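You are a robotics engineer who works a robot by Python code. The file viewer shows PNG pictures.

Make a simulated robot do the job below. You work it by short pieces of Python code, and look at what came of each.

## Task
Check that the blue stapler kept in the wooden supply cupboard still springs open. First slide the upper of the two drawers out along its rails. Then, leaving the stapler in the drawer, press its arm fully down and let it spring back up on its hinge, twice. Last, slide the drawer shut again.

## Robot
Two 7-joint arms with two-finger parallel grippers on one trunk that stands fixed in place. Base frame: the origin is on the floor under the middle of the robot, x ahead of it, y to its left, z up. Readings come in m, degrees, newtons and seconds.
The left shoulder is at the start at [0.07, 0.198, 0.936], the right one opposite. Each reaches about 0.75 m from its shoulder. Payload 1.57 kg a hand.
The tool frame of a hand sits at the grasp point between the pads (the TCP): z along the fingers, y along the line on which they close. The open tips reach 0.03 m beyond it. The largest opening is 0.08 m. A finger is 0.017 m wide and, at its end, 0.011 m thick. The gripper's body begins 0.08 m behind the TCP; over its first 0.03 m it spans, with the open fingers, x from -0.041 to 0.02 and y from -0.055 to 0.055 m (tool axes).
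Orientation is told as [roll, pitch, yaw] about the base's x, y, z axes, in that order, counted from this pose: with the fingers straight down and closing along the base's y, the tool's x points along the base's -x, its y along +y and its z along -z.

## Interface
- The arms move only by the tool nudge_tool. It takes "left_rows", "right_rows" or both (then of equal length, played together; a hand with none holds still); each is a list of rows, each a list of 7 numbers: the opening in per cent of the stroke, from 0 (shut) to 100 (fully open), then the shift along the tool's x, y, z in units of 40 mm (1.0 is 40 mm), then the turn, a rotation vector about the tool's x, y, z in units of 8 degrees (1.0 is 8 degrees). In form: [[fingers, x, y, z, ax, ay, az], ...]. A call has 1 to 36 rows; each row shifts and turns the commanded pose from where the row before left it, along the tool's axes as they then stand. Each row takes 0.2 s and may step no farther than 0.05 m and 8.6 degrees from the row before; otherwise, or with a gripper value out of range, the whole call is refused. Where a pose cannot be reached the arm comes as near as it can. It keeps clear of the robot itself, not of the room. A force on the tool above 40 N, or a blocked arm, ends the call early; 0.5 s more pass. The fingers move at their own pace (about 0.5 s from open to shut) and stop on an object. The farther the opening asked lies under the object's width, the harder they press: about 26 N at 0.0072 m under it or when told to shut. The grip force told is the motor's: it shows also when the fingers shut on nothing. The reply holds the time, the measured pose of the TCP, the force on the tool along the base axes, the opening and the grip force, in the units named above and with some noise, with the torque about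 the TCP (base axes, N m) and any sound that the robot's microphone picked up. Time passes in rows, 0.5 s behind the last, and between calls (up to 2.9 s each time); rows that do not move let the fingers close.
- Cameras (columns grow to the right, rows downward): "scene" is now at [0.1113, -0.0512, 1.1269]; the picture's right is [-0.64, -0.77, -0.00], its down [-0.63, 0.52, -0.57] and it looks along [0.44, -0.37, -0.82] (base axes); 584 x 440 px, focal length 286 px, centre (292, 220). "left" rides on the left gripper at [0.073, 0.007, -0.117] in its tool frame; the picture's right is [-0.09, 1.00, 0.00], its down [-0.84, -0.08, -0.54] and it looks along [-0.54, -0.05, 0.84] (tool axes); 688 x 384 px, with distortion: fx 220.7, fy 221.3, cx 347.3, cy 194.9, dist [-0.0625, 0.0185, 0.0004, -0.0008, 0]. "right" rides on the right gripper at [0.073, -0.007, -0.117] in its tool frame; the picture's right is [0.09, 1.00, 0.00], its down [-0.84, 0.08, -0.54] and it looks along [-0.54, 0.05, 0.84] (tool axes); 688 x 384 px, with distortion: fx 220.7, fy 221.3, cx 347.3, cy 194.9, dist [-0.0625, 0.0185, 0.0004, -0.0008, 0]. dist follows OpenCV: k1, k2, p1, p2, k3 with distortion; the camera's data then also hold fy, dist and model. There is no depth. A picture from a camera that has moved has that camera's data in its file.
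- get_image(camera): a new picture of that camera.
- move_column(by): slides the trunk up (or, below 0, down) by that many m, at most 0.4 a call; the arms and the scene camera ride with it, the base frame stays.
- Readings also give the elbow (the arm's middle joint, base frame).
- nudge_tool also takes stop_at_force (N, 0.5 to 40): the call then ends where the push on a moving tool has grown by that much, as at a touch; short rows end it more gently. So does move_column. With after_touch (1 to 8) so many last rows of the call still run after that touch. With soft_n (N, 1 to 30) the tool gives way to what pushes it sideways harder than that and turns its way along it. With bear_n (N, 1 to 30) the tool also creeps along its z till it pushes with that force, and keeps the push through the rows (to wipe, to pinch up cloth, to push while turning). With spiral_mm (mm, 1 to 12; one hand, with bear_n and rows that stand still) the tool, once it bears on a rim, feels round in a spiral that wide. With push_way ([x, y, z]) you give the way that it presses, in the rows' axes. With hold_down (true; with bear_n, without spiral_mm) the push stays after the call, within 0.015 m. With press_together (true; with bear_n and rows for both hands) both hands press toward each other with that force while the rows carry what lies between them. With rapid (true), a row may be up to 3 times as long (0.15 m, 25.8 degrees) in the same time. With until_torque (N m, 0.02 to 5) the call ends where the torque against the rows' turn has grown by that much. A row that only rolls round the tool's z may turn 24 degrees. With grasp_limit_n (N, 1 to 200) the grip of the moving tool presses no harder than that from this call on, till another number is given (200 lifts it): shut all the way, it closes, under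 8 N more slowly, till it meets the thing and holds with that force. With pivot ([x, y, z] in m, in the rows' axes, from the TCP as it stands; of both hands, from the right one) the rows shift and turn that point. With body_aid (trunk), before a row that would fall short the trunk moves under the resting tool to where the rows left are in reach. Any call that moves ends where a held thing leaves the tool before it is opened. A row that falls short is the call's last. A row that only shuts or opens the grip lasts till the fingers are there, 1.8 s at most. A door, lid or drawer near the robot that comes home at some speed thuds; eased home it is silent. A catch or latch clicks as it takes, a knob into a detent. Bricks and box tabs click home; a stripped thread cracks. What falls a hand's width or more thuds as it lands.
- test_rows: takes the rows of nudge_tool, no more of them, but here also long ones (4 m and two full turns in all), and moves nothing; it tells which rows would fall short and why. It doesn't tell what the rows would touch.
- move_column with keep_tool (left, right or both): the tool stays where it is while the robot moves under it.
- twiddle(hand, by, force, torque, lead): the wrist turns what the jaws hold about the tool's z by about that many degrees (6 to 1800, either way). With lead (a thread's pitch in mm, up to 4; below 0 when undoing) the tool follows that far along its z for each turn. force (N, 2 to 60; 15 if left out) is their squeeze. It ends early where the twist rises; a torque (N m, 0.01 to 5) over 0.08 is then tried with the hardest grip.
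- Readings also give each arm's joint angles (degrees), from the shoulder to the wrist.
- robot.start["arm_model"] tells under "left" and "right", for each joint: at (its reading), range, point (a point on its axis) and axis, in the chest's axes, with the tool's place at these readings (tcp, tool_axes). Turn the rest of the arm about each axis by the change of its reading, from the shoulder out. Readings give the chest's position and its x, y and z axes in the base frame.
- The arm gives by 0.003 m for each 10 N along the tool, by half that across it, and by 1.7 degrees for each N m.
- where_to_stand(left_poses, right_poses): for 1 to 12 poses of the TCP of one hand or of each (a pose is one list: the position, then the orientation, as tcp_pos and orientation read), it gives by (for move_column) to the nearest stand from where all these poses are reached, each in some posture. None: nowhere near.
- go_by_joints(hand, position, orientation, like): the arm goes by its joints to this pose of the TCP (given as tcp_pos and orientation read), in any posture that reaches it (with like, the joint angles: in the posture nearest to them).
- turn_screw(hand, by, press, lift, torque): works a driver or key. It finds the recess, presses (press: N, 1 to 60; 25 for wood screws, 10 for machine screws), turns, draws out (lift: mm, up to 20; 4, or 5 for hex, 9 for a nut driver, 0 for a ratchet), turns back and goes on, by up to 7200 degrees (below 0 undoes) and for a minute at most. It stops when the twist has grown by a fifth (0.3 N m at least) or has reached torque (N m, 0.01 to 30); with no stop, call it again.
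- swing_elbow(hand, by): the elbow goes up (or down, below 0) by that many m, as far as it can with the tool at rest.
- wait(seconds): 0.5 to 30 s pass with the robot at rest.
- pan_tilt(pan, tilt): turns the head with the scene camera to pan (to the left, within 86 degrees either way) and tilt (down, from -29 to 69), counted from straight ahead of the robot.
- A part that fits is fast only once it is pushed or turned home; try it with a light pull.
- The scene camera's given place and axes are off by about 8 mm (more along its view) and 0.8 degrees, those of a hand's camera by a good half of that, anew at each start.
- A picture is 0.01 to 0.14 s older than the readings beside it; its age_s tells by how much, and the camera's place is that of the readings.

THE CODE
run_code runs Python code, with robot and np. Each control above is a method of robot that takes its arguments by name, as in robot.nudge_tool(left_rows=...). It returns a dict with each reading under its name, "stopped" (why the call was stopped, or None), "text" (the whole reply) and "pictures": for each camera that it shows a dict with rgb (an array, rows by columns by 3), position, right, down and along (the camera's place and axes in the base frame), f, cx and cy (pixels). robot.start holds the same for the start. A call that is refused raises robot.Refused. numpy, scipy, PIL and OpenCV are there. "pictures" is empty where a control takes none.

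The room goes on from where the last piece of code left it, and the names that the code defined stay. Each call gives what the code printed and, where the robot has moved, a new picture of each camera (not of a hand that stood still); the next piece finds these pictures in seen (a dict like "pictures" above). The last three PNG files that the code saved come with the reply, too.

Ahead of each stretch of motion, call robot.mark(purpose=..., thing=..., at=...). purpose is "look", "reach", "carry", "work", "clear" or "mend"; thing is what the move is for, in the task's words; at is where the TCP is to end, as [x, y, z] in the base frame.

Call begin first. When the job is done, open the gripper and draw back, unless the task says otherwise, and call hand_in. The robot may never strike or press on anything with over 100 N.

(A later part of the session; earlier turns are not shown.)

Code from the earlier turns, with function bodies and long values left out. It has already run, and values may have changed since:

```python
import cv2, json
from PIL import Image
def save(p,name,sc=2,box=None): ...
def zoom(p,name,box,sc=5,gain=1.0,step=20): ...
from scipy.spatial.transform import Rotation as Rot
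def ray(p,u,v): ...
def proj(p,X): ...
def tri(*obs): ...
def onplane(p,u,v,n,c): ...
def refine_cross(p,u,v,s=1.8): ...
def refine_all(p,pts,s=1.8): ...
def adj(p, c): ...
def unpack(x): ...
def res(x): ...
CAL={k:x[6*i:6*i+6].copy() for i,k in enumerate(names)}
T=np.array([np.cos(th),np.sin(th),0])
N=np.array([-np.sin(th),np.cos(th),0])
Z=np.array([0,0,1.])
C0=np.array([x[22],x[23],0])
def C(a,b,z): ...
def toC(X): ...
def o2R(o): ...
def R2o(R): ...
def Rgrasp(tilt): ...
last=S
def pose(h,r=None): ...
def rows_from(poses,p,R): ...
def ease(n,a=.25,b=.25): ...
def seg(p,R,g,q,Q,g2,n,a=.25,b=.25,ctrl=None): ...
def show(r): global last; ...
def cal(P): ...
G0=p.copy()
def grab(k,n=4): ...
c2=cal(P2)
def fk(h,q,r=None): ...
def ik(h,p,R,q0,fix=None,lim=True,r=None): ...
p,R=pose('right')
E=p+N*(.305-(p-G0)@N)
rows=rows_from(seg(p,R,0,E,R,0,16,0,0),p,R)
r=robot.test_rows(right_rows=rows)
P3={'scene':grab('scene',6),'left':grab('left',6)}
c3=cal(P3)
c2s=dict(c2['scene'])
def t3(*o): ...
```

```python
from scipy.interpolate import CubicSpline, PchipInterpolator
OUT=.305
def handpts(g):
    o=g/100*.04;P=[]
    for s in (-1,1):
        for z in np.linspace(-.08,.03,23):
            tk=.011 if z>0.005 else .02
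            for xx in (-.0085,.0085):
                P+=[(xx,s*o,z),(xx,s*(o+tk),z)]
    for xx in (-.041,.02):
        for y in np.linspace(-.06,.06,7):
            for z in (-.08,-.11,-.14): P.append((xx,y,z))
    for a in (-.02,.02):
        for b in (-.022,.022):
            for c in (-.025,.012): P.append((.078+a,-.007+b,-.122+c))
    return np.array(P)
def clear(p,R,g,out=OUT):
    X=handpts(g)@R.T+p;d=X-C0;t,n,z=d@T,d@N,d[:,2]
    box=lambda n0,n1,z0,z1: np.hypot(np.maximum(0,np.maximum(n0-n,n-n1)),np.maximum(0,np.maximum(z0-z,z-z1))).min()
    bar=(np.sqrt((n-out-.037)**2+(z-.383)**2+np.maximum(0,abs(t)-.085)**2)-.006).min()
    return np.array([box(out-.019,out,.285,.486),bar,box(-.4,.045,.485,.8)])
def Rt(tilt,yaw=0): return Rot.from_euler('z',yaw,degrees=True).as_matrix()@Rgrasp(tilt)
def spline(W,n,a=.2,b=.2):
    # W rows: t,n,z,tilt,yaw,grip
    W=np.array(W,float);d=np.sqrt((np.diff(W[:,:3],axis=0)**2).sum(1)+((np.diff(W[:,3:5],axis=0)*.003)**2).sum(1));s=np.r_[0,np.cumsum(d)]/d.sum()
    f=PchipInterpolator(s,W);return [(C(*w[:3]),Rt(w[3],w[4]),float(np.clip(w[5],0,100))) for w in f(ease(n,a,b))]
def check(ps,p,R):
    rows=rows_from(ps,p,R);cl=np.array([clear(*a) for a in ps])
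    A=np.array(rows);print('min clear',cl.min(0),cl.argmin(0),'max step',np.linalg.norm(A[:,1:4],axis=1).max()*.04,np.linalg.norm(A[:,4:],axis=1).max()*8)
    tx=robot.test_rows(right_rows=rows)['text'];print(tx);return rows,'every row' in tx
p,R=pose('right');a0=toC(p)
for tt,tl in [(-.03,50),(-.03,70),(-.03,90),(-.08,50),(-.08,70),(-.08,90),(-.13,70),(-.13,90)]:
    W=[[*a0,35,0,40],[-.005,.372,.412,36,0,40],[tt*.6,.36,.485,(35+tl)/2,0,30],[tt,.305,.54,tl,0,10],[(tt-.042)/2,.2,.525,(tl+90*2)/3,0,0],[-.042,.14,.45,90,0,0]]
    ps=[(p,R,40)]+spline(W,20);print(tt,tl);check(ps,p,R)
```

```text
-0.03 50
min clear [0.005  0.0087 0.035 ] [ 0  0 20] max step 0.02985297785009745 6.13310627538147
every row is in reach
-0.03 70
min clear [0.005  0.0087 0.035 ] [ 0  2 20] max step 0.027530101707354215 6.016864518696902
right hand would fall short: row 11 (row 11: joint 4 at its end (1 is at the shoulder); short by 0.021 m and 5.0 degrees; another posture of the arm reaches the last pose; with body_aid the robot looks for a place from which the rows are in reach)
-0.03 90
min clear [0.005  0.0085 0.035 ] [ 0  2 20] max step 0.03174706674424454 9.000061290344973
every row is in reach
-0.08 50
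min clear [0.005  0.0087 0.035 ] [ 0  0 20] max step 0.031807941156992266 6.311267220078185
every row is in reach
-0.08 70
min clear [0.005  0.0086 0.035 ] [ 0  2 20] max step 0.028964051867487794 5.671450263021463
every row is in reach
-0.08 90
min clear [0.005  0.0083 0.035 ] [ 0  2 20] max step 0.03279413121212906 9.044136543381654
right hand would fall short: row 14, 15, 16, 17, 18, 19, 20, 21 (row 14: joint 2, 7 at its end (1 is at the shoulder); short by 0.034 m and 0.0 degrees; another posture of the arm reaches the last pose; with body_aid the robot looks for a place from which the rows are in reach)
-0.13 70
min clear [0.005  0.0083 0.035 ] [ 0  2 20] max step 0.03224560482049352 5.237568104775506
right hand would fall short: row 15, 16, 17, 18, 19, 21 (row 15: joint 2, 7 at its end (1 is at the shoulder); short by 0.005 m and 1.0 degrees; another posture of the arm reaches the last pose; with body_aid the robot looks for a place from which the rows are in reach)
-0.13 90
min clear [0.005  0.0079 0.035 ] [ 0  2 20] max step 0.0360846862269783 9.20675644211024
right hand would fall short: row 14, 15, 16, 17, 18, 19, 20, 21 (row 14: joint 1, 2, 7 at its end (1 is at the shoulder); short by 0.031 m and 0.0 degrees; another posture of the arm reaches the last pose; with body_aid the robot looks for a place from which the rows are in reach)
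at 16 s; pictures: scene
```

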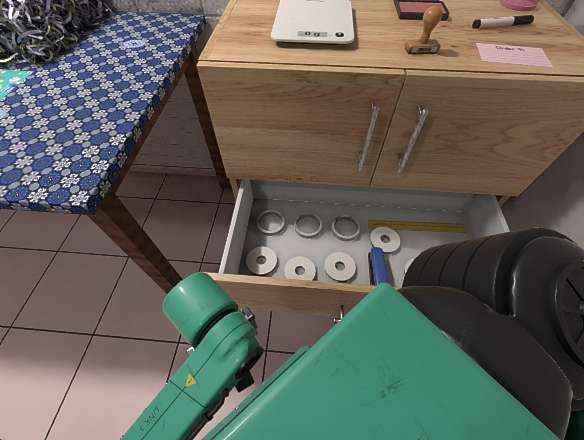

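```python
W=[[*a0,35,0,38],[-.004,.374,.41,36,0,42],[-.025,.362,.485,43,0,30],[-.042,.305,.54,52,0,5],[-.042,.2,.525,74,0,0],[-.042,.15,.445,84,0,0]]
ps=[(p,R,38)]+spline(W,20)
print(np.array([clear(*a) for a in ps]).T.round(3))
_,ok2=check(ps+seg(*ps[-1],C(-.042,.14,.355),Rt(84),0,5),p,R)
rows,ok=check(ps,p,R)
if ok and ok2:
    robot.mark(purpose='reach',thing='blue stapler',at=[float(a) for a in C(-.042,.143,.39)])
    show(robot.nudge_tool(right_rows=rows));print(toC(last['right_tcp_pos']))
```

```text
[[0.005 0.009 0.019 0.028 0.028 0.025 0.021 0.016 0.019 0.02  0.022 0.028 0.045 0.057 0.071 0.083 0.089 0.081 0.077 0.075 0.075]
 [0.008 0.009 0.01  0.012 0.016 0.032 0.054 0.076 0.101 0.122 0.13  0.139 0.149 0.16  0.17  0.176 0.178 0.178 0.177 0.176 0.176]
 [0.28  0.283 0.29  0.297 0.292 0.286 0.281 0.273 0.259 0.241 0.222 0.201 0.179 0.153 0.125 0.103 0.084 0.069 0.06  0.055 0.054]]
min clear [0.0055 0.0079 0.0481] [ 0  0 24] max step 0.029031601255963508 5.20465496714863
every row is in reach
min clear [0.0055 0.0079 0.0537] [ 0  0 20] max step 0.029031601255963508 5.20465496714863
every row is in reach
clock: 21.8
left_tcp_pos: [0.2675, -0.0449, 0.5271]
left_orientation: [0.2, 0.2, -0.1]
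left_ft_force: [0.0, -0.4, -0.2]
left_torque: [0.0, 0.02, 0.01]
left_opening: 0.0801
left_finger_force: 0.0
left_joint angles: [20.5, 11.6, -75.2, 117.7, 24.4, -110.3, 83.2]
left_elbow: [0.1624, 0.2227, 0.6643]
right_tcp_pos: [0.2353, -0.4828, 0.4444]
right_orientation: [-5.9, 0.3, 44.9]
right_ft_force: [-0.1, 0.2, 0.0]
right_torque: [0.01, -0.01, -0.01]
right_opening: 0.0001
right_finger_force: 19.0
right_joint angles: [-39.5, 106.6, -38.1, 90.8, -49.7, 10.5, 106.6]
right_elbow: [0.1224, -0.4426, 0.925]
right joints allow a turn about the tool's z of: [170.0, -290.0]
trunk travel left (down, up): [-0.469, 0.471]
chest position: [0.0023, -0.001, 0.8959]
chest axes: [[1.0, 0.0, -0.0013], [0.0, 1.0, 0.0017], [0.0013, -0.0017, 1.0]]
head pan, tilt: [-39.8, 55.0]
[-0.0423  0.1501  0.4444]
at 22 s; pictures: scene, right
```

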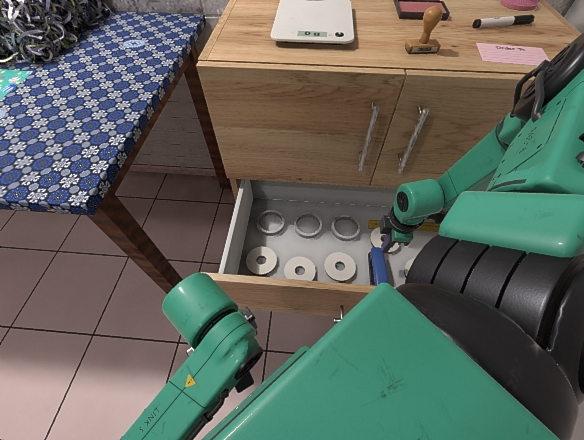

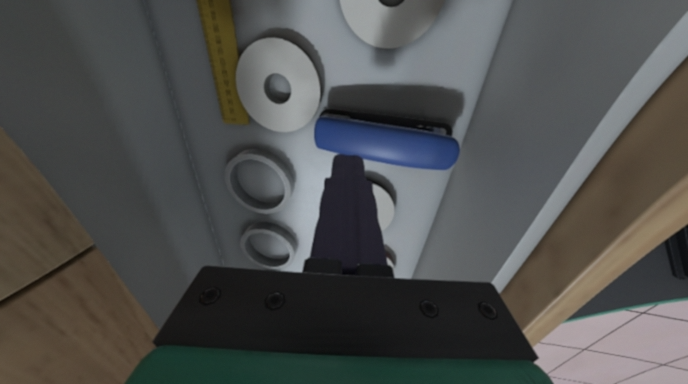

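```python
P4={'scene':grab('scene',4),'right':grab('right',6)};c4=cal(P4)
zoom(P4['right'],'r.png',(295,70,485,200),7,1.9,10)
zoom(P4['scene'],'s2.png',(345,220,415,295),14,1.4,10)
print('tape hole',t3((c3['scene'],384.7,238.4),(c4['right'],277.5,88)))
print('ruler',t3((c3['scene'],367.7,219.3),(c4['right'],223,123)),t3((c3['scene'],367.7,228.3),(c4['right'],248,124.5)))
```

```text
tape hole (array([-0.0806,  0.0605,  0.3219]), [0.0013, 0.0013])
ruler (array([-0.0347, -0.0127,  0.3166]), [0.0017, 0.0017]) (array([-0.0341,  0.0161,  0.3086]), [0.0028, 0.0028])
at 22 s; pictures: r.png, s2.png
```

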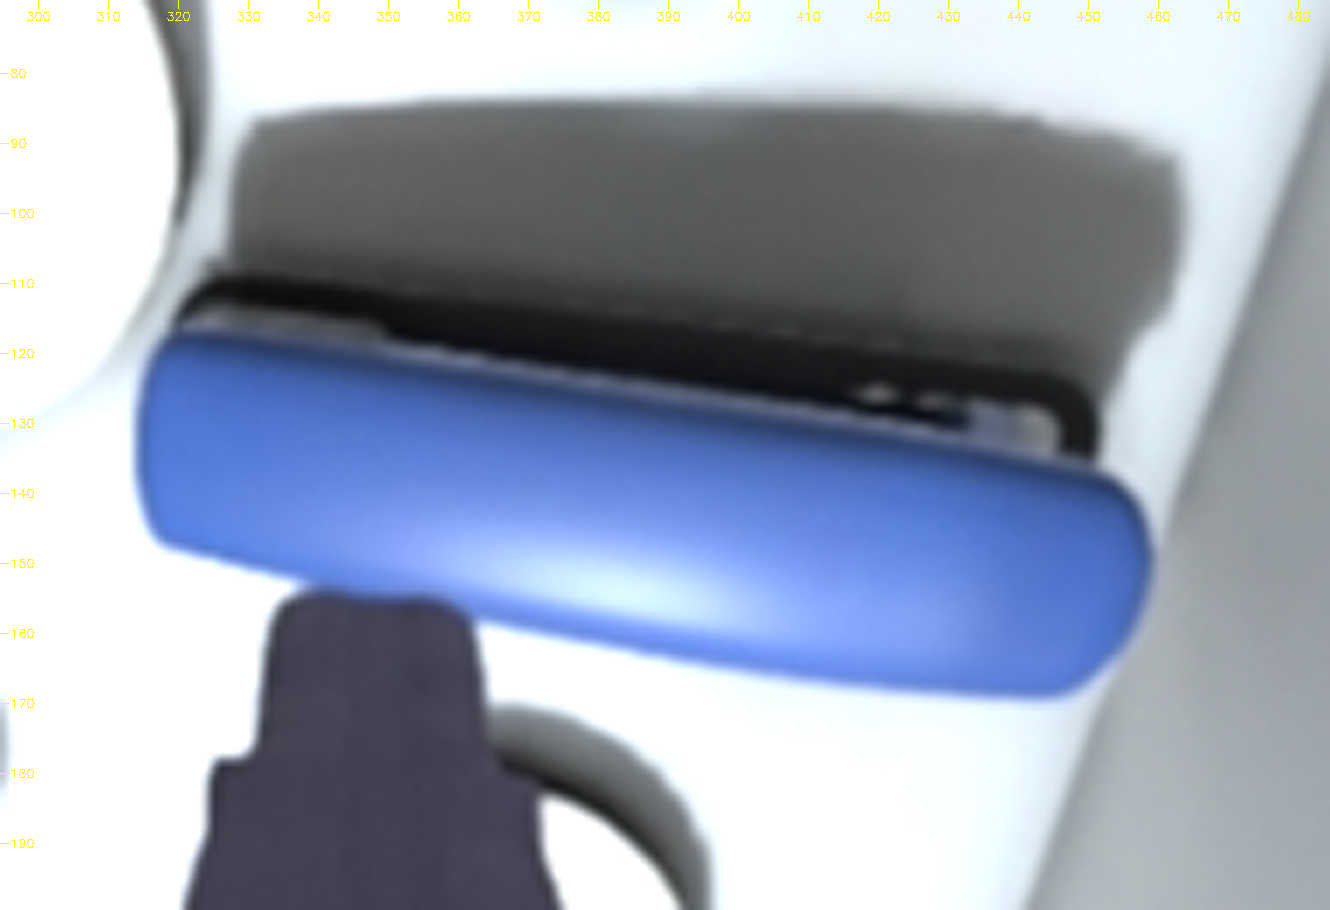

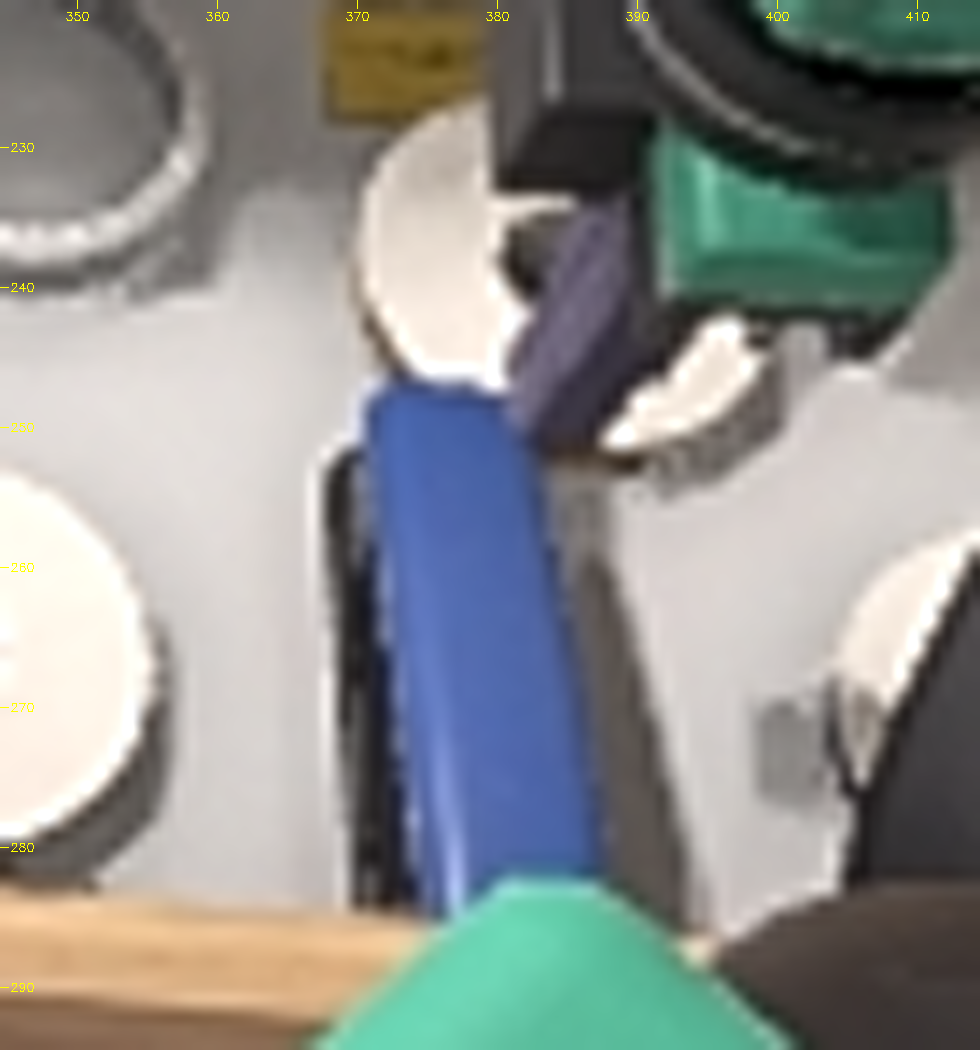

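```python
cr_=c4['right']
for z in (.31,.316):
    print('base right edge',z,[toC(onplane(cr_,u,v,Z,z)) for u,v in [(328,109),(385,116),(442,122.5),(319,116),(452,131)]])
    print('base left edge',z,[toC(onplane(c4['scene'],u,v,Z,z)) for u,v in [(367.3,253),(369.7,284)]])
print('anvil',[toC(onplane(cr_,u,v,Z,.32)) for u,v in [(323,113.5),(349,116)]])
for z in (.345,.355,.365):
    print('arm',z,[toC(onplane(cr_,u,v,Z,z))[:2] for u,v in [(314,133),(322,117),(320,148),(345,120),(342,153),(390,126),(386,163),(459,150)]])
    print('  scene',[toC(onplane(c3['scene'],u,v,Z,z))[:2] for u,v in [(376,246.7),(371.3,256),(383.5,256),(373.7,280),(387.5,280)]])
p,R=pose('right');tip=p+R[:,2]*.03
print('tip proj',[proj(cr_,tip+R[:,0]*.0085+R[:,1]*b) for b in (-.011,0,.011)],[proj(c4['scene'],tip+R[:,0]*a+R[:,1]*b) for a in (-.0085,.0085) for b in (-.011,.011)])
zoom(P4['right'],'r.png',(305,95,465,175),9,1.2,10)
```

```text
base right edge 0.31 [array([-0.0616,  0.1121,  0.31  ]), array([-0.0613,  0.1766,  0.31  ]), array([-0.0622,  0.2404,  0.31  ]), array([-0.0528,  0.102 ,  0.31  ]), array([-0.0544,  0.2541,  0.31  ])]
base left edge 0.31 [array([-0.0267,  0.1114,  0.31  ]), array([-0.0271,  0.2114,  0.31  ])]
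base right edge 0.316 [array([-0.0628,  0.1131,  0.316 ]), array([-0.0625,  0.1762,  0.316 ]), array([-0.0634,  0.2384,  0.316 ]), array([-0.0542,  0.1032,  0.316 ]), array([-0.0558,  0.2519,  0.316 ])]
base left edge 0.316 [array([-0.0252,  0.1147,  0.316 ]), array([-0.0256,  0.2139,  0.316 ])]
anvil [array([-0.0583,  0.1085,  0.32  ]), array([-0.0588,  0.1372,  0.32  ])]
arm 0.345 [array([-0.0434,  0.1046]), array([-0.0605,  0.1125]), array([-0.0279,  0.1113]), array([-0.0601,  0.1356]), array([-0.0253,  0.1353]), array([-0.0596,  0.1804]), array([-0.0203,  0.1834]), array([-0.0448,  0.2539])]
  scene [array([-0.0451,  0.1077]), array([-0.029 ,  0.1399]), array([-0.0642,  0.137 ]), array([-0.0302,  0.214 ]), array([-0.068 ,  0.2108])]
arm 0.355 [array([-0.0466,  0.1069]), array([-0.0629,  0.1145]), array([-0.0318,  0.1134]), array([-0.0626,  0.1366]), array([-0.0293,  0.1363]), array([-0.0621,  0.1793]), array([-0.0245,  0.1822]), array([-0.0479,  0.2495])]
  scene [array([-0.0422,  0.1136]), array([-0.0263,  0.1454]), array([-0.0611,  0.1425]), array([-0.0275,  0.2184]), array([-0.0648,  0.2153])]
arm 0.365 [array([-0.0498,  0.1093]), array([-0.0653,  0.1165]), array([-0.0357,  0.1154]), array([-0.065 ,  0.1375]), array([-0.0333,  0.1372]), array([-0.0645,  0.1783]), array([-0.0287,  0.181 ]), array([-0.051 ,  0.2452])]
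  scene [array([-0.0394,  0.1195]), array([-0.0237,  0.1509]), array([-0.0579,  0.148 ]), array([-0.0249,  0.2229]), array([-0.0616,  0.2198])]
tip proj [array([333.5849, 155.3381]), array([348.4683, 156.6069]), array([363.2577, 157.8901])] [array([379.03  , 242.6741]), array([379.5314, 250.2061]), array([385.4216, 243.1278]), array([386.0127, 250.6754])]
at 22 s; pictures: r.png
```

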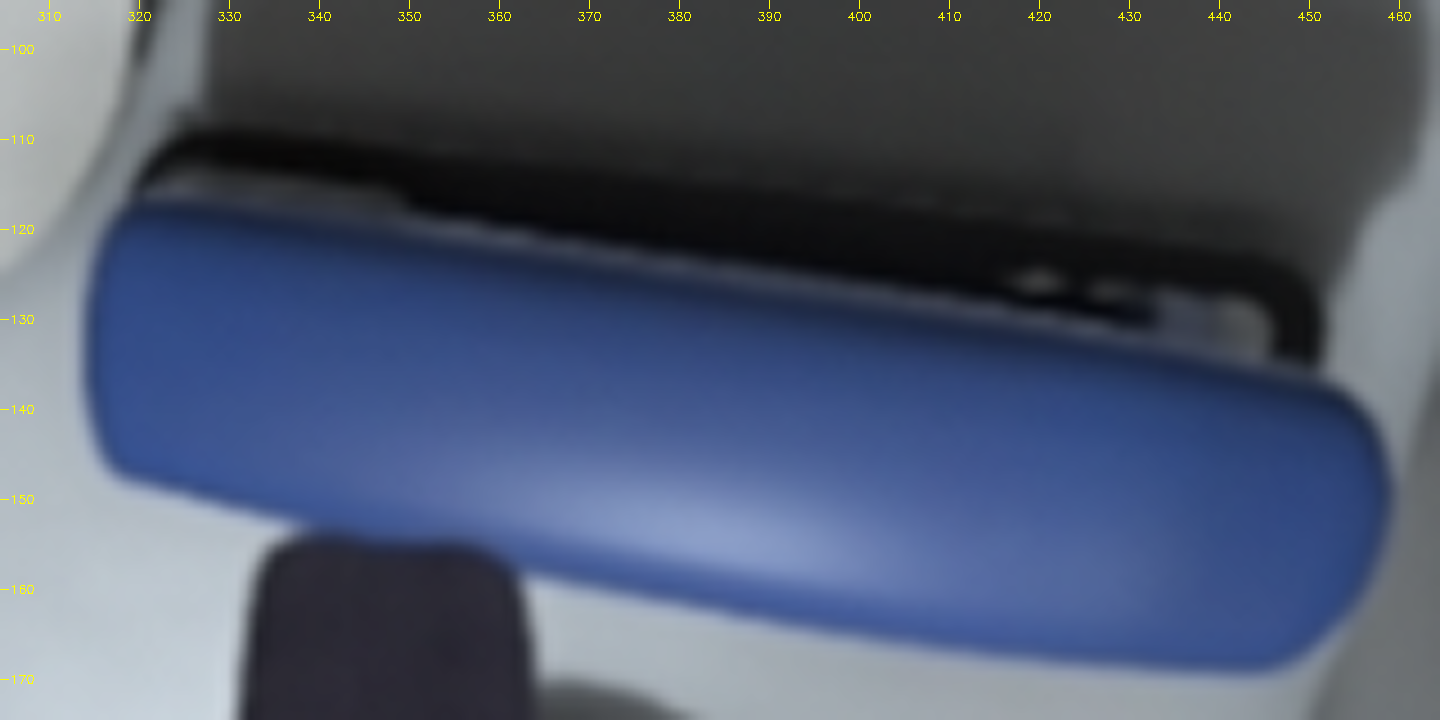

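```python
RP=Rt(87);tipT=C(-.0445,.128,.356);PT=tipT-RP[:,2]*.03
robot.mark(purpose='reach',thing='blue stapler',at=[float(a) for a in PT])
p,R=pose('right')
ps=seg(p,R,0,PT+Z*.017,RP,0,5,.3,.4)
show(robot.nudge_tool(right_rows=rows_from(ps,p,R)))
PUP=robot.get_image(camera='right')['pictures']['right'];pup=pose('right')
p,R=pose('right');print(toC(p))
if not last['stopped'] and np.linalg.norm(last['right_ft_force'])<2.5:
    ps=seg(p,R,0,PT-Z*.012,RP,0,10,0,0)
    show(robot.nudge_tool(right_rows=rows_from(ps,p,R),stop_at_force=2.5));print(toC(last['right_tcp_pos']))
```

```text
clock: 23.4
left_tcp_pos: [0.2675, -0.045, 0.5271]
left_orientation: [0.2, 0.3, -0.1]
left_ft_force: [0.0, 1.0, 0.2]
left_torque: [-0.01, 0.05, 0.01]
left_opening: 0.0801
left_finger_force: 0.1
left_joint angles: [20.6, 11.6, -75.1, 117.8, 24.5, -110.4, 83.2]
left_elbow: [0.1645, 0.2227, 0.6627]
right_tcp_pos: [0.2484, -0.498, 0.4024]
right_orientation: [-2.9, -0.2, 45.0]
right_ft_force: [1.2, 0.5, 0.5]
right_torque: [-0.04, 0.0, 0.0]
right_opening: 0.0001
right_finger_force: 18.7
right_joint angles: [-33.0, 78.6, -17.2, 71.2, -83.5, 36.3, 111.8]
right_elbow: [0.0621, -0.4423, 0.8287]
right joints allow a turn about the tool's z of: [60.0, -280.0]
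trunk travel left (down, up): [-0.469, 0.471]
chest position: [0.0004, -0.0012, 0.8947]
chest axes: [[1.0, 0.0, -0.0012], [0.0, 1.0, 0.0018], [0.0012, -0.0018, 1.0]]
head pan, tilt: [-39.8, 55.0]
[-0.0438  0.1301  0.4024]
clock: 25.3
left_tcp_pos: [0.2675, -0.045, 0.5271]
left_orientation: [0.2, 0.3, -0.1]
left_ft_force: [-0.2, -0.4, 1.5]
left_torque: [0.03, 0.02, -0.01]
left_opening: 0.0801
left_finger_force: 0.1
left_joint angles: [20.6, 11.5, -75.1, 117.7, 24.5, -110.4, 83.2]
left_elbow: [0.1645, 0.2227, 0.6627]
right_tcp_pos: [0.2466, -0.4975, 0.3882]
right_orientation: [-3.1, 0.3, 45.0]
right_ft_force: [0.6, -0.9, 1.3]
right_torque: [0.02, -0.02, -0.01]
right_opening: 0.0001
right_finger_force: 18.9
right_joint angles: [-27.4, 74.4, -19.6, 68.0, -88.0, 37.9, 111.5]
right_elbow: [0.0583, -0.4374, 0.8174]
right joints allow a turn about the tool's z of: [60.0, -280.0]
trunk travel left (down, up): [-0.468, 0.472]
chest position: [0.0003, -0.0011, 0.8947]
chest axes: [[1.0, 0.0, -0.0011], [0.0, 1.0, 0.0016], [0.0011, -0.0016, 1.0]]
head pan, tilt: [-39.8, 55.0]
stopped in row 7 (right hand): the force on the tool changed by as much as was asked; the commanded pose now lies on the row's line, as far along as the tool got
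[-0.0447  0.1317  0.3882]
at 25 s; pictures: scene, right
```

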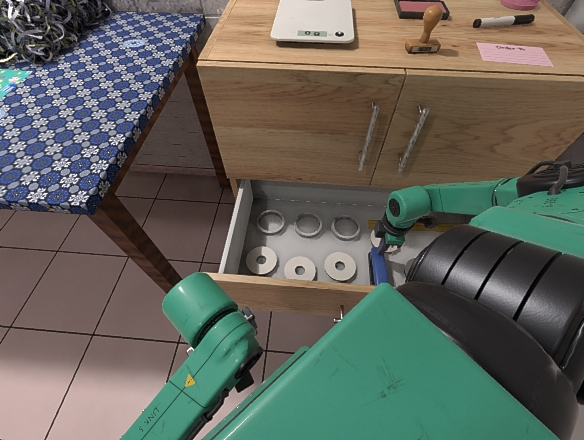

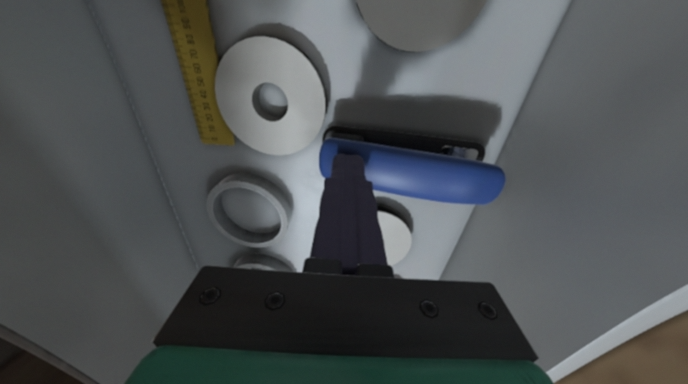

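```python
PTOUCH=grab('right',4)
p,R=pose('right');ptouch=p.copy()
robot.mark(purpose='work',thing='blue stapler arm',at=[float(a) for a in p-Z*.018])
ps=seg(p,R,0,p-Z*.034-N*.002,R,0,14,0,0)
show(robot.nudge_tool(right_rows=rows_from(ps,p,R),stop_at_force=22));print(toC(last['right_tcp_pos']))
PD1=grab('right',4)
zoom(PTOUCH,'a.png',(305,90,520,220),6,1.6,10);zoom(PD1,'b.png',(305,90,520,220),6,1.6,10)
```

```text
clock: 27.0
left_tcp_pos: [0.2673, -0.0448, 0.5274]
left_orientation: [0.1, 0.2, 0.0]
left_ft_force: [0.1, 0.0, -0.4]
left_torque: [0.03, -0.01, -0.04]
left_opening: 0.0801
left_finger_force: 0.1
left_joint angles: [20.6, 11.4, -75.2, 117.6, 24.5, -110.4, 83.2]
left_elbow: [0.1662, 0.2221, 0.6637]
right_tcp_pos: [0.247, -0.4969, 0.3859]
right_orientation: [-2.3, 0.5, 45.3]
right_ft_force: [-3.0, -0.1, 8.6]
right_torque: [0.07, 0.1, 0.02]
right_opening: 0.0001
right_finger_force: 18.5
right_joint angles: [-25.2, 72.9, -20.2, 66.2, -88.6, 39.8, 110.2]
right_elbow: [0.0575, -0.434, 0.8082]
right joints allow a turn about the tool's z of: [60.0, -280.0]
trunk travel left (down, up): [-0.469, 0.471]
chest position: [0.0002, -0.0006, 0.8953]
chest axes: [[1.0, 0.0001, -0.0002], [-0.0001, 1.0, 0.0003], [0.0002, -0.0003, 1.0]]
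head pan, tilt: [-39.8, 55.0]
stopped in row 6 (right hand): the force on the tool changed by as much as was asked; the commanded pose now lies on the row's line, as far along as the tool got
[-0.044   0.1318  0.3859]
at 27 s; pictures: scene, a.png, b.png
```

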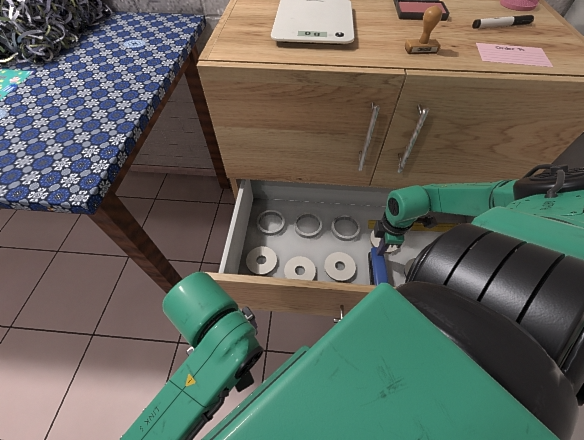

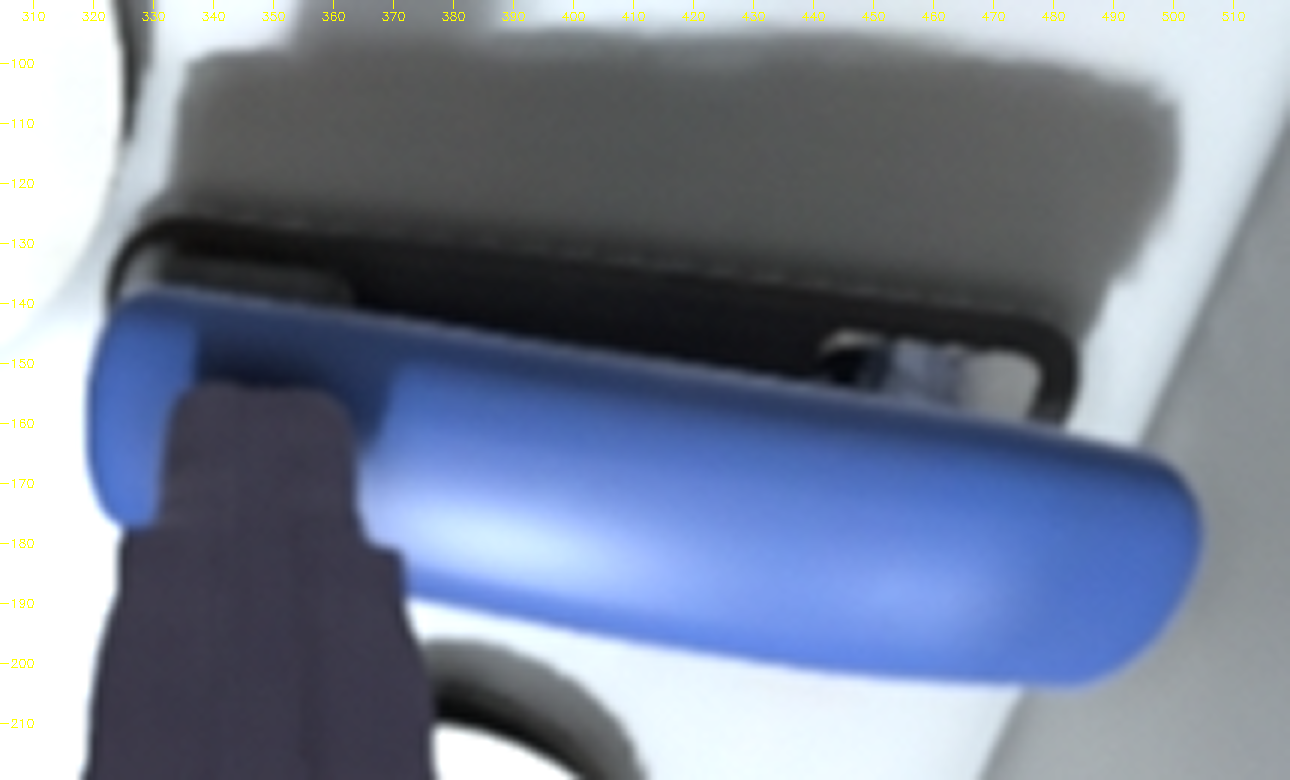

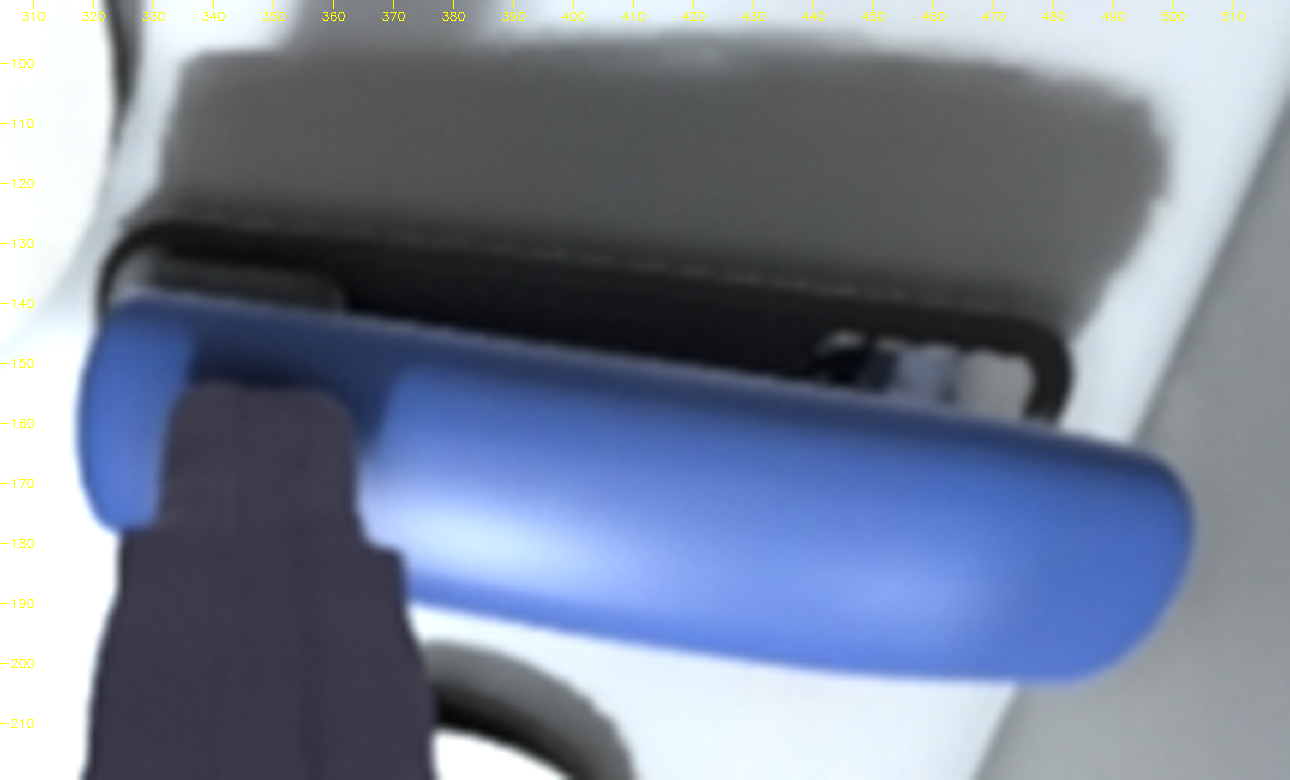

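```python
def projN(p,X):
    d=X-p['position']; zz=d@p['along']; x=d@p['right']/zz; y=d@p['down']/zz
    if 'dist' in p:
        k1,k2,p1,p2,k3=p['dist']; r2=x*x+y*y; s=1+k1*r2+k2*r2*r2
        x,y=x*s+2*p1*x*y+p2*(r2+2*x*x), y*s+p1*(r2+2*y*y)+2*p2*x*y
        return p['cx']+p['f']*x,p['cy']+p['fy']*y
    return p['cx']+p['f']*x,p['cy']+p['f']*y
def rect(p,k='right',z=.31,gain=1.6):
    q=adj(p,CAL[k]);n,t=np.meshgrid(np.arange(.08,.29,.0002),np.arange(-.11,-.02+.0,.0002))
    X=C0+t[...,None]*T+n[...,None]*N+z*Z;u,v=projN(q,X)
    return np.clip(cv2.remap(p['rgb'].astype(np.float32),u.astype(np.float32),v.astype(np.float32),cv2.INTER_CUBIC)*gain,0,255).astype(np.uint8)
im=np.vstack([rect(a)[:380] for a in (P4['right'],PUP,PTOUCH,PD1)]);Image.fromarray(im).save('a.png')
P5s=grab('scene',6)
ims=[cv2.resize(np.clip(a['rgb'][235:290,360:400]*1.4,0,255).astype(np.uint8),None,fx=12,fy=12,interpolation=cv2.INTER_CUBIC) for a in (P3['scene'],P4['scene'],P5s)]
Image.fromarray(np.hstack(ims)).save('b.png')
zoom(PUP,'c.png',(305,90,520,220),6,1.6,10)
```

```text
at 27 s; pictures: a.png, b.png, c.png
```

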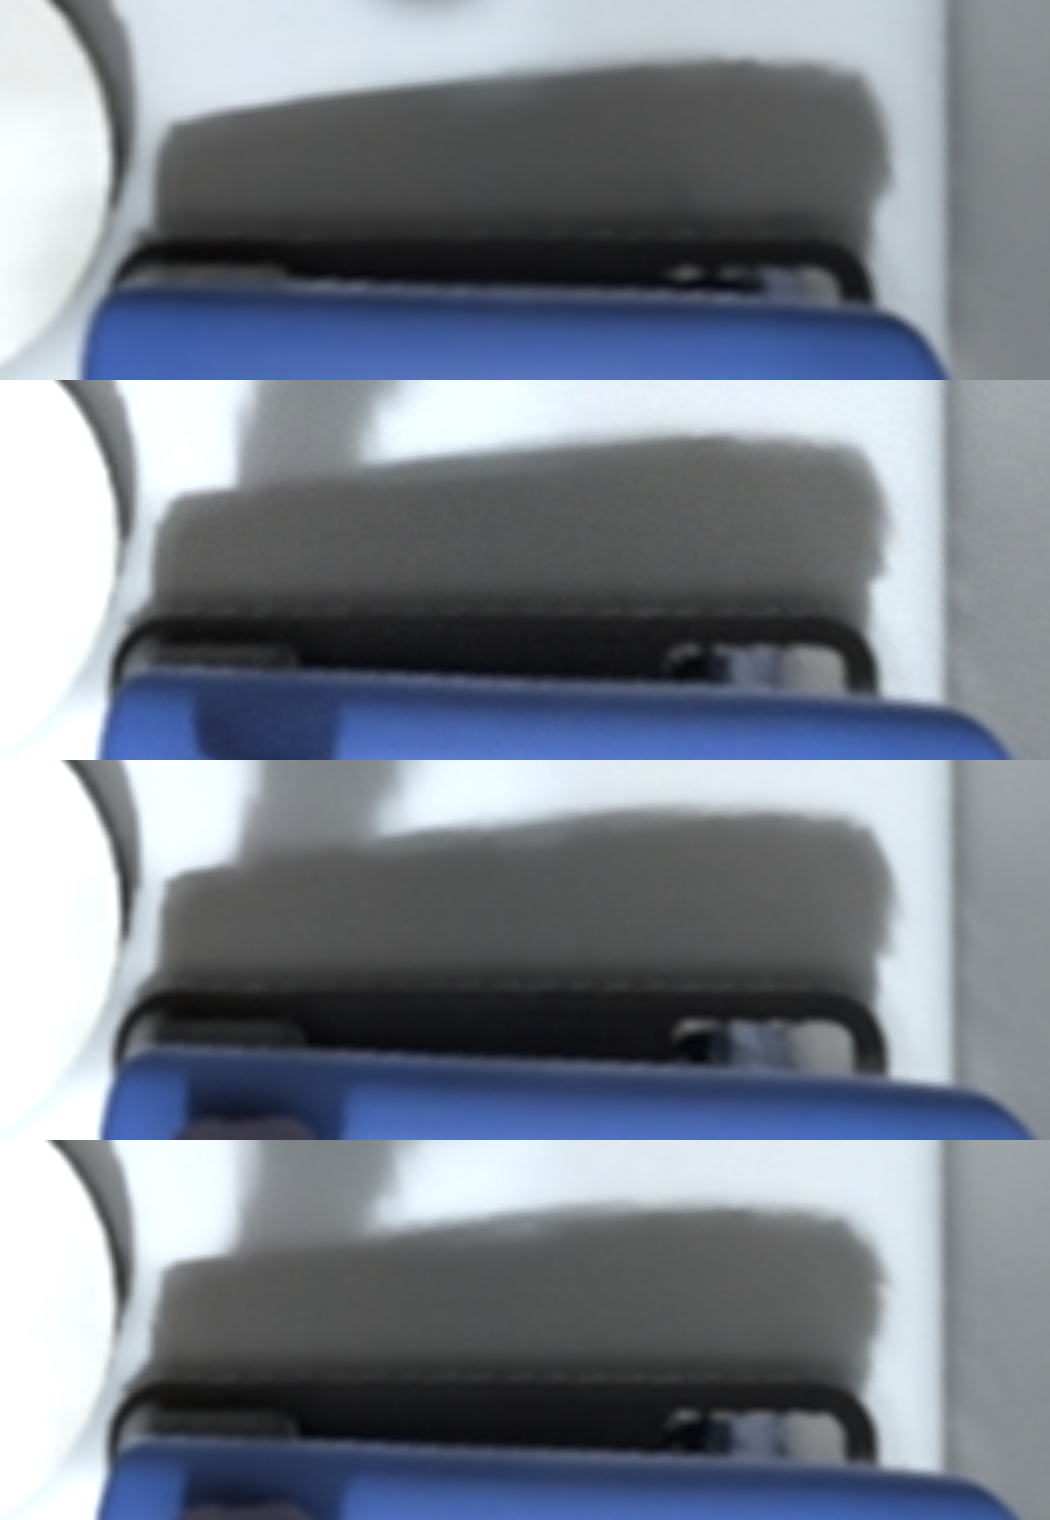

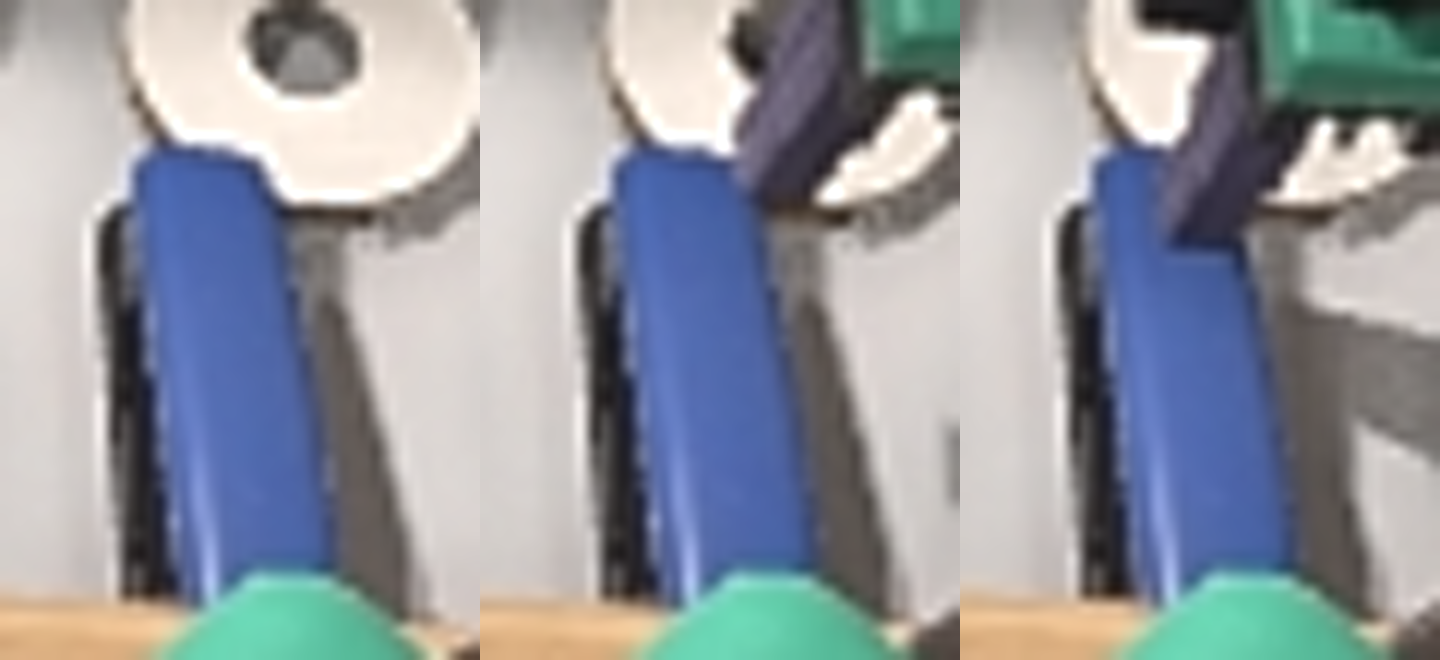

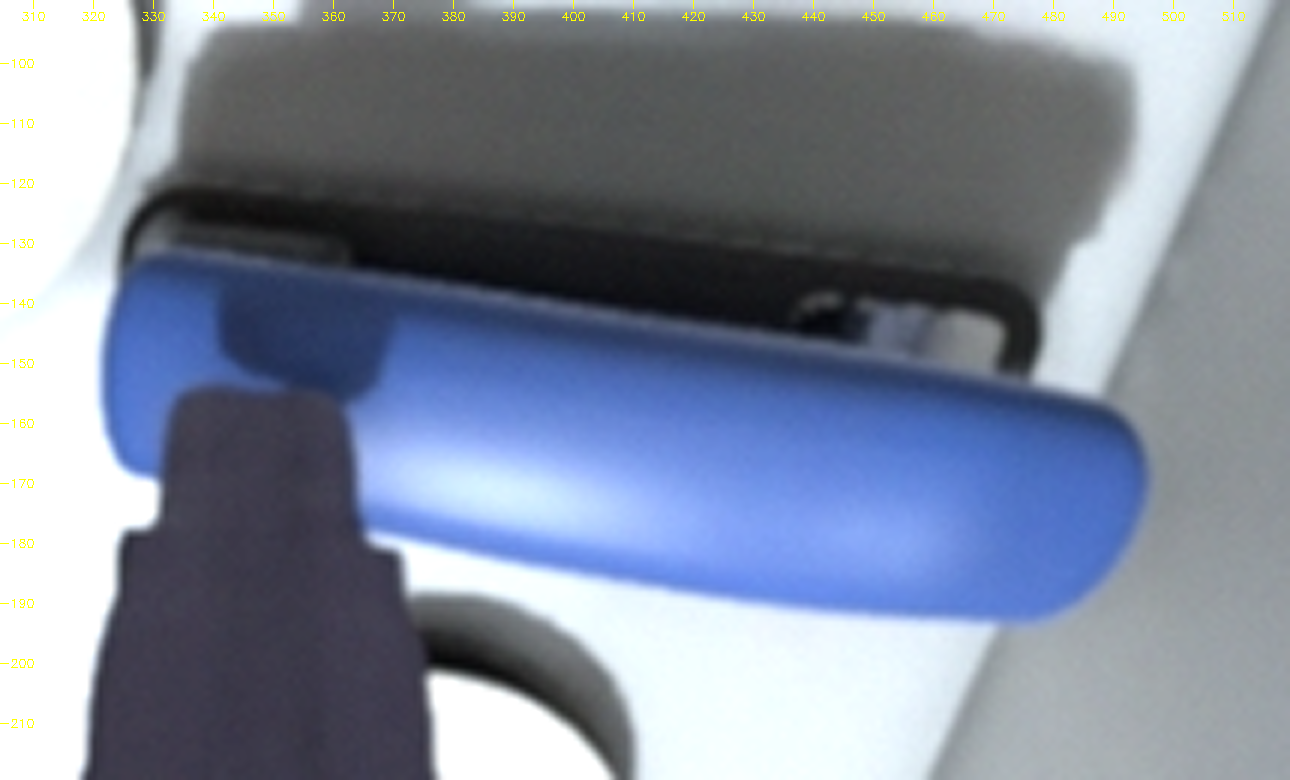

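```python
ct=adj(PTOUCH,CAL['right']);cd=adj(PD1,CAL['right'])
save(P4['right'],'a.png',2);save(PD1,'b.png',2)
nn=lambda v: v+C0@N; tt_=lambda v: v+C0@T
print('floor/front',[toC(onplane(cr_,u,v,Z,.31)) for u,v in [(485,71),(445,190)]])
print('box top',[toC(onplane(cr_,u,v,N,nn(.269))) for u,v in [(688,12),(495,281)]],[toC(onplane(cr_,u,v,N,nn(.286))) for u,v in [(688,38),(506,289),(688,140)]])
print('far silhouette',[toC(onplane(ct,u,v,T,tt_(-.033))) for u,v in [(375,189),(400,195),(430,200),(460,203),(483,203.5)]])
print('near silhouette',[toC(onplane(ct,u,v,T,tt_(-.061))) for u,v in [(340,139.5),(400,147),(450,155.5),(495,164.5)]])
print('end',t3((ct,501,188),(cr_,457,158)))
p,R=pose('right')
for u,v in [(207,266),(493,283)]:
    print('plate',R.T@(onplane(cd,u,v,R[:,2],R[:,2]@p-.08)-p))
for u,v in [(154,343),(537,358),(126,383),(553,383)]:
    print('plate back',R.T@(onplane(cd,u,v,R[:,0],R[:,0]@p+.02)-p))
```

```text
floor/front [array([-0.1168,  0.2672,  0.31  ]), array([0.0212, 0.2701, 0.31  ])]
box top [array([-0.139 ,  0.269 ,  0.4505]), array([0.0166, 0.269 , 0.453 ])] [array([-0.1337,  0.286 ,  0.4407]), array([0.0294, 0.286 , 0.4486]), array([-0.0993,  0.286 ,  0.4686])]
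far silhouette [array([-0.033 ,  0.1525,  0.3626]), array([-0.033 ,  0.1713,  0.3675]), array([-0.033 ,  0.1939,  0.37  ]), array([-0.033 ,  0.2174,  0.3696]), array([-0.033 ,  0.2372,  0.3666])]
near silhouette [array([-0.061 ,  0.121 ,  0.3384]), array([-0.061 ,  0.1693,  0.3404]), array([-0.061 ,  0.2081,  0.3465]), array([-0.061 ,  0.2408,  0.3542])]
end (array([-0.0441,  0.2476,  0.3625]), [0.0019, 0.0019])
plate [ 0.0181 -0.0442 -0.08  ]
plate [ 0.0177  0.0424 -0.08  ]
plate back [ 0.02   -0.0436 -0.1013]
plate back [ 0.02    0.0397 -0.1013]
plate back [ 0.02   -0.0437 -0.1078]
plate back [ 0.02    0.0398 -0.1056]
at 27 s; pictures: a.png, b.png
```

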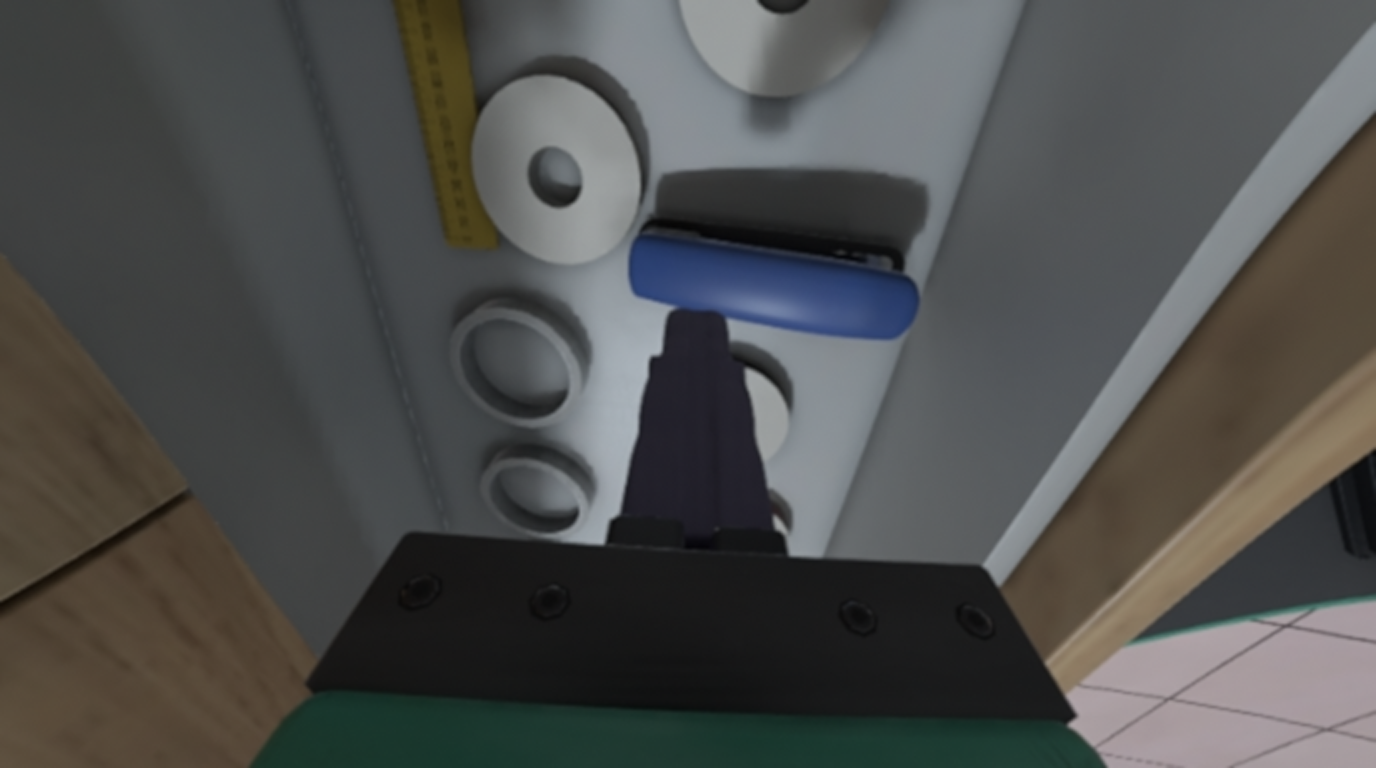

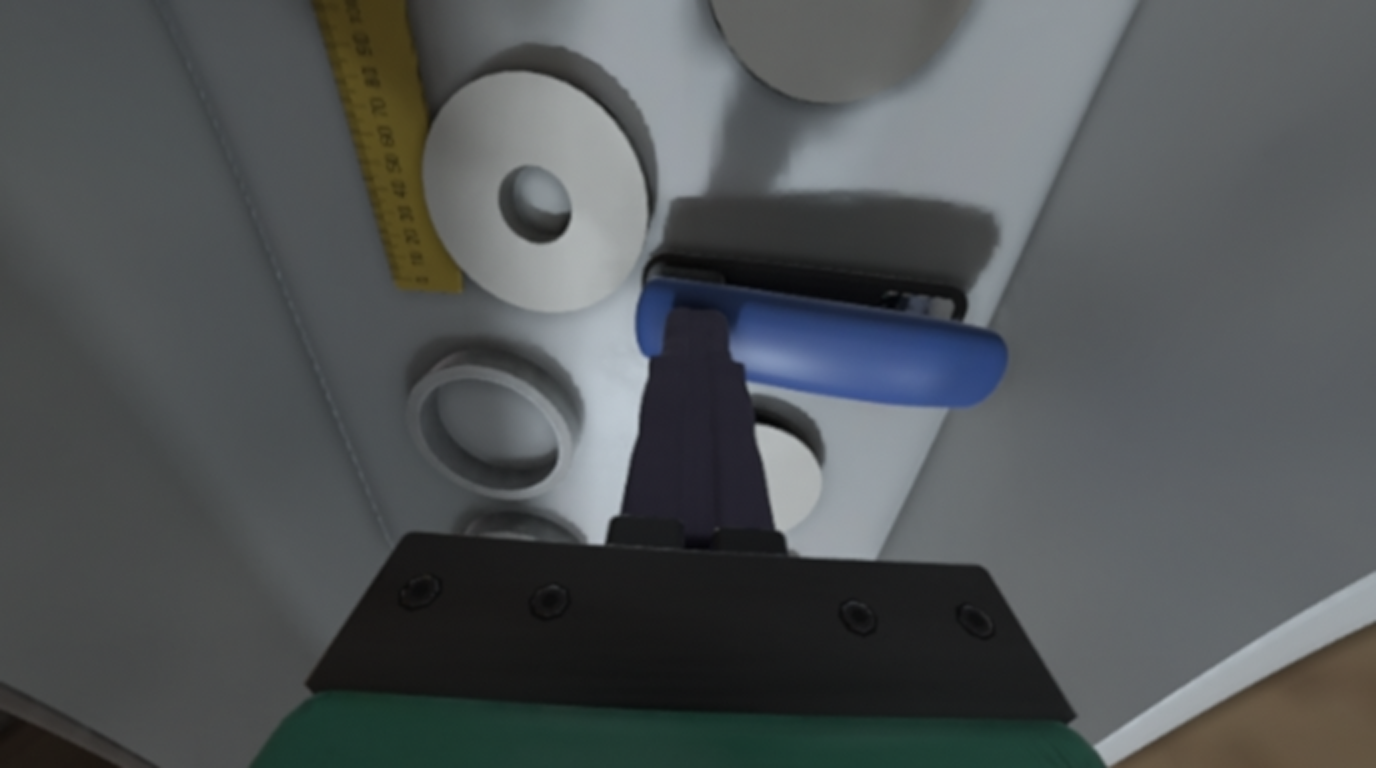

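```python
p,R=pose('right');a0=toC(p)
RP=Rt(98);tipT=C(-.0445,.232,.372);PT=tipT-RP[:,2]*.03;HOV=PT-RP[:,2]*.013;h=toC(HOV)
W=[[*a0,88,0,0],[-.044,.140,.412,89,0,0],[-.0443,.19,.425,94,0,0],[*h,98,0,0]]
ps=spline(W,8,.25,.35)
_,ok2=check(ps+seg(*ps[-1],PT+RP[:,2]*.035,RP,0,5),p,R)
rows,ok=check(ps,p,R)
if ok and ok2:
    robot.mark(purpose='mend',thing='blue stapler arm',at=[float(a) for a in HOV])
    show(robot.nudge_tool(right_rows=rows));print(toC(last['right_tcp_pos']),h)
    PH={'right':grab('right',4),'scene':grab('scene',4)}
    save(PH['right'],'a.png',2);zoom(PH['right'],'b.png',(190,80,410,220),6,1.6,10)
```

```text
min clear [0.005  0.0845 0.0312] [12 12  0] max step 0.02293004612482741 2.21498273425744
every row is in reach
min clear [0.0199 0.095  0.0312] [7 7 0] max step 0.02293004612482741 2.21498273425744
every row is in reach
clock: 28.9
left_tcp_pos: [0.2674, -0.045, 0.5272]
left_orientation: [0.2, 0.3, -0.1]
left_ft_force: [0.4, -0.5, 0.0]
left_torque: [0.01, 0.01, -0.02]
left_opening: 0.0801
left_finger_force: 0.0
left_joint angles: [20.5, 11.5, -75.2, 117.6, 24.4, -110.2, 83.2]
left_elbow: [0.1632, 0.22, 0.6626]
right_tcp_pos: [0.1808, -0.4331, 0.4121]
right_orientation: [7.1, -0.3, 44.6]
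right_ft_force: [0.6, 0.2, -0.4]
right_torque: [0.0, -0.01, 0.02]
right_opening: 0.0001
right_finger_force: 18.5
right_joint angles: [-46.1, 97.6, -30.7, 88.7, -54.1, 20.9, 105.8]
right_elbow: [0.1004, -0.4487, 0.8908]
right joints allow a turn about the tool's z of: [180.0, -280.0]
trunk travel left (down, up): [-0.469, 0.471]
chest position: [0.0008, -0.0018, 0.8956]
chest axes: [[1.0, 0.0, -0.0011], [0.0, 1.0, 0.0016], [0.0011, -0.0016, 1.0]]
head pan, tilt: [-39.8, 55.0]
[-0.0457  0.2238  0.4121] [-0.0445  0.226   0.4146]
at 29 s; pictures: scene, right, a.png, b.png
```

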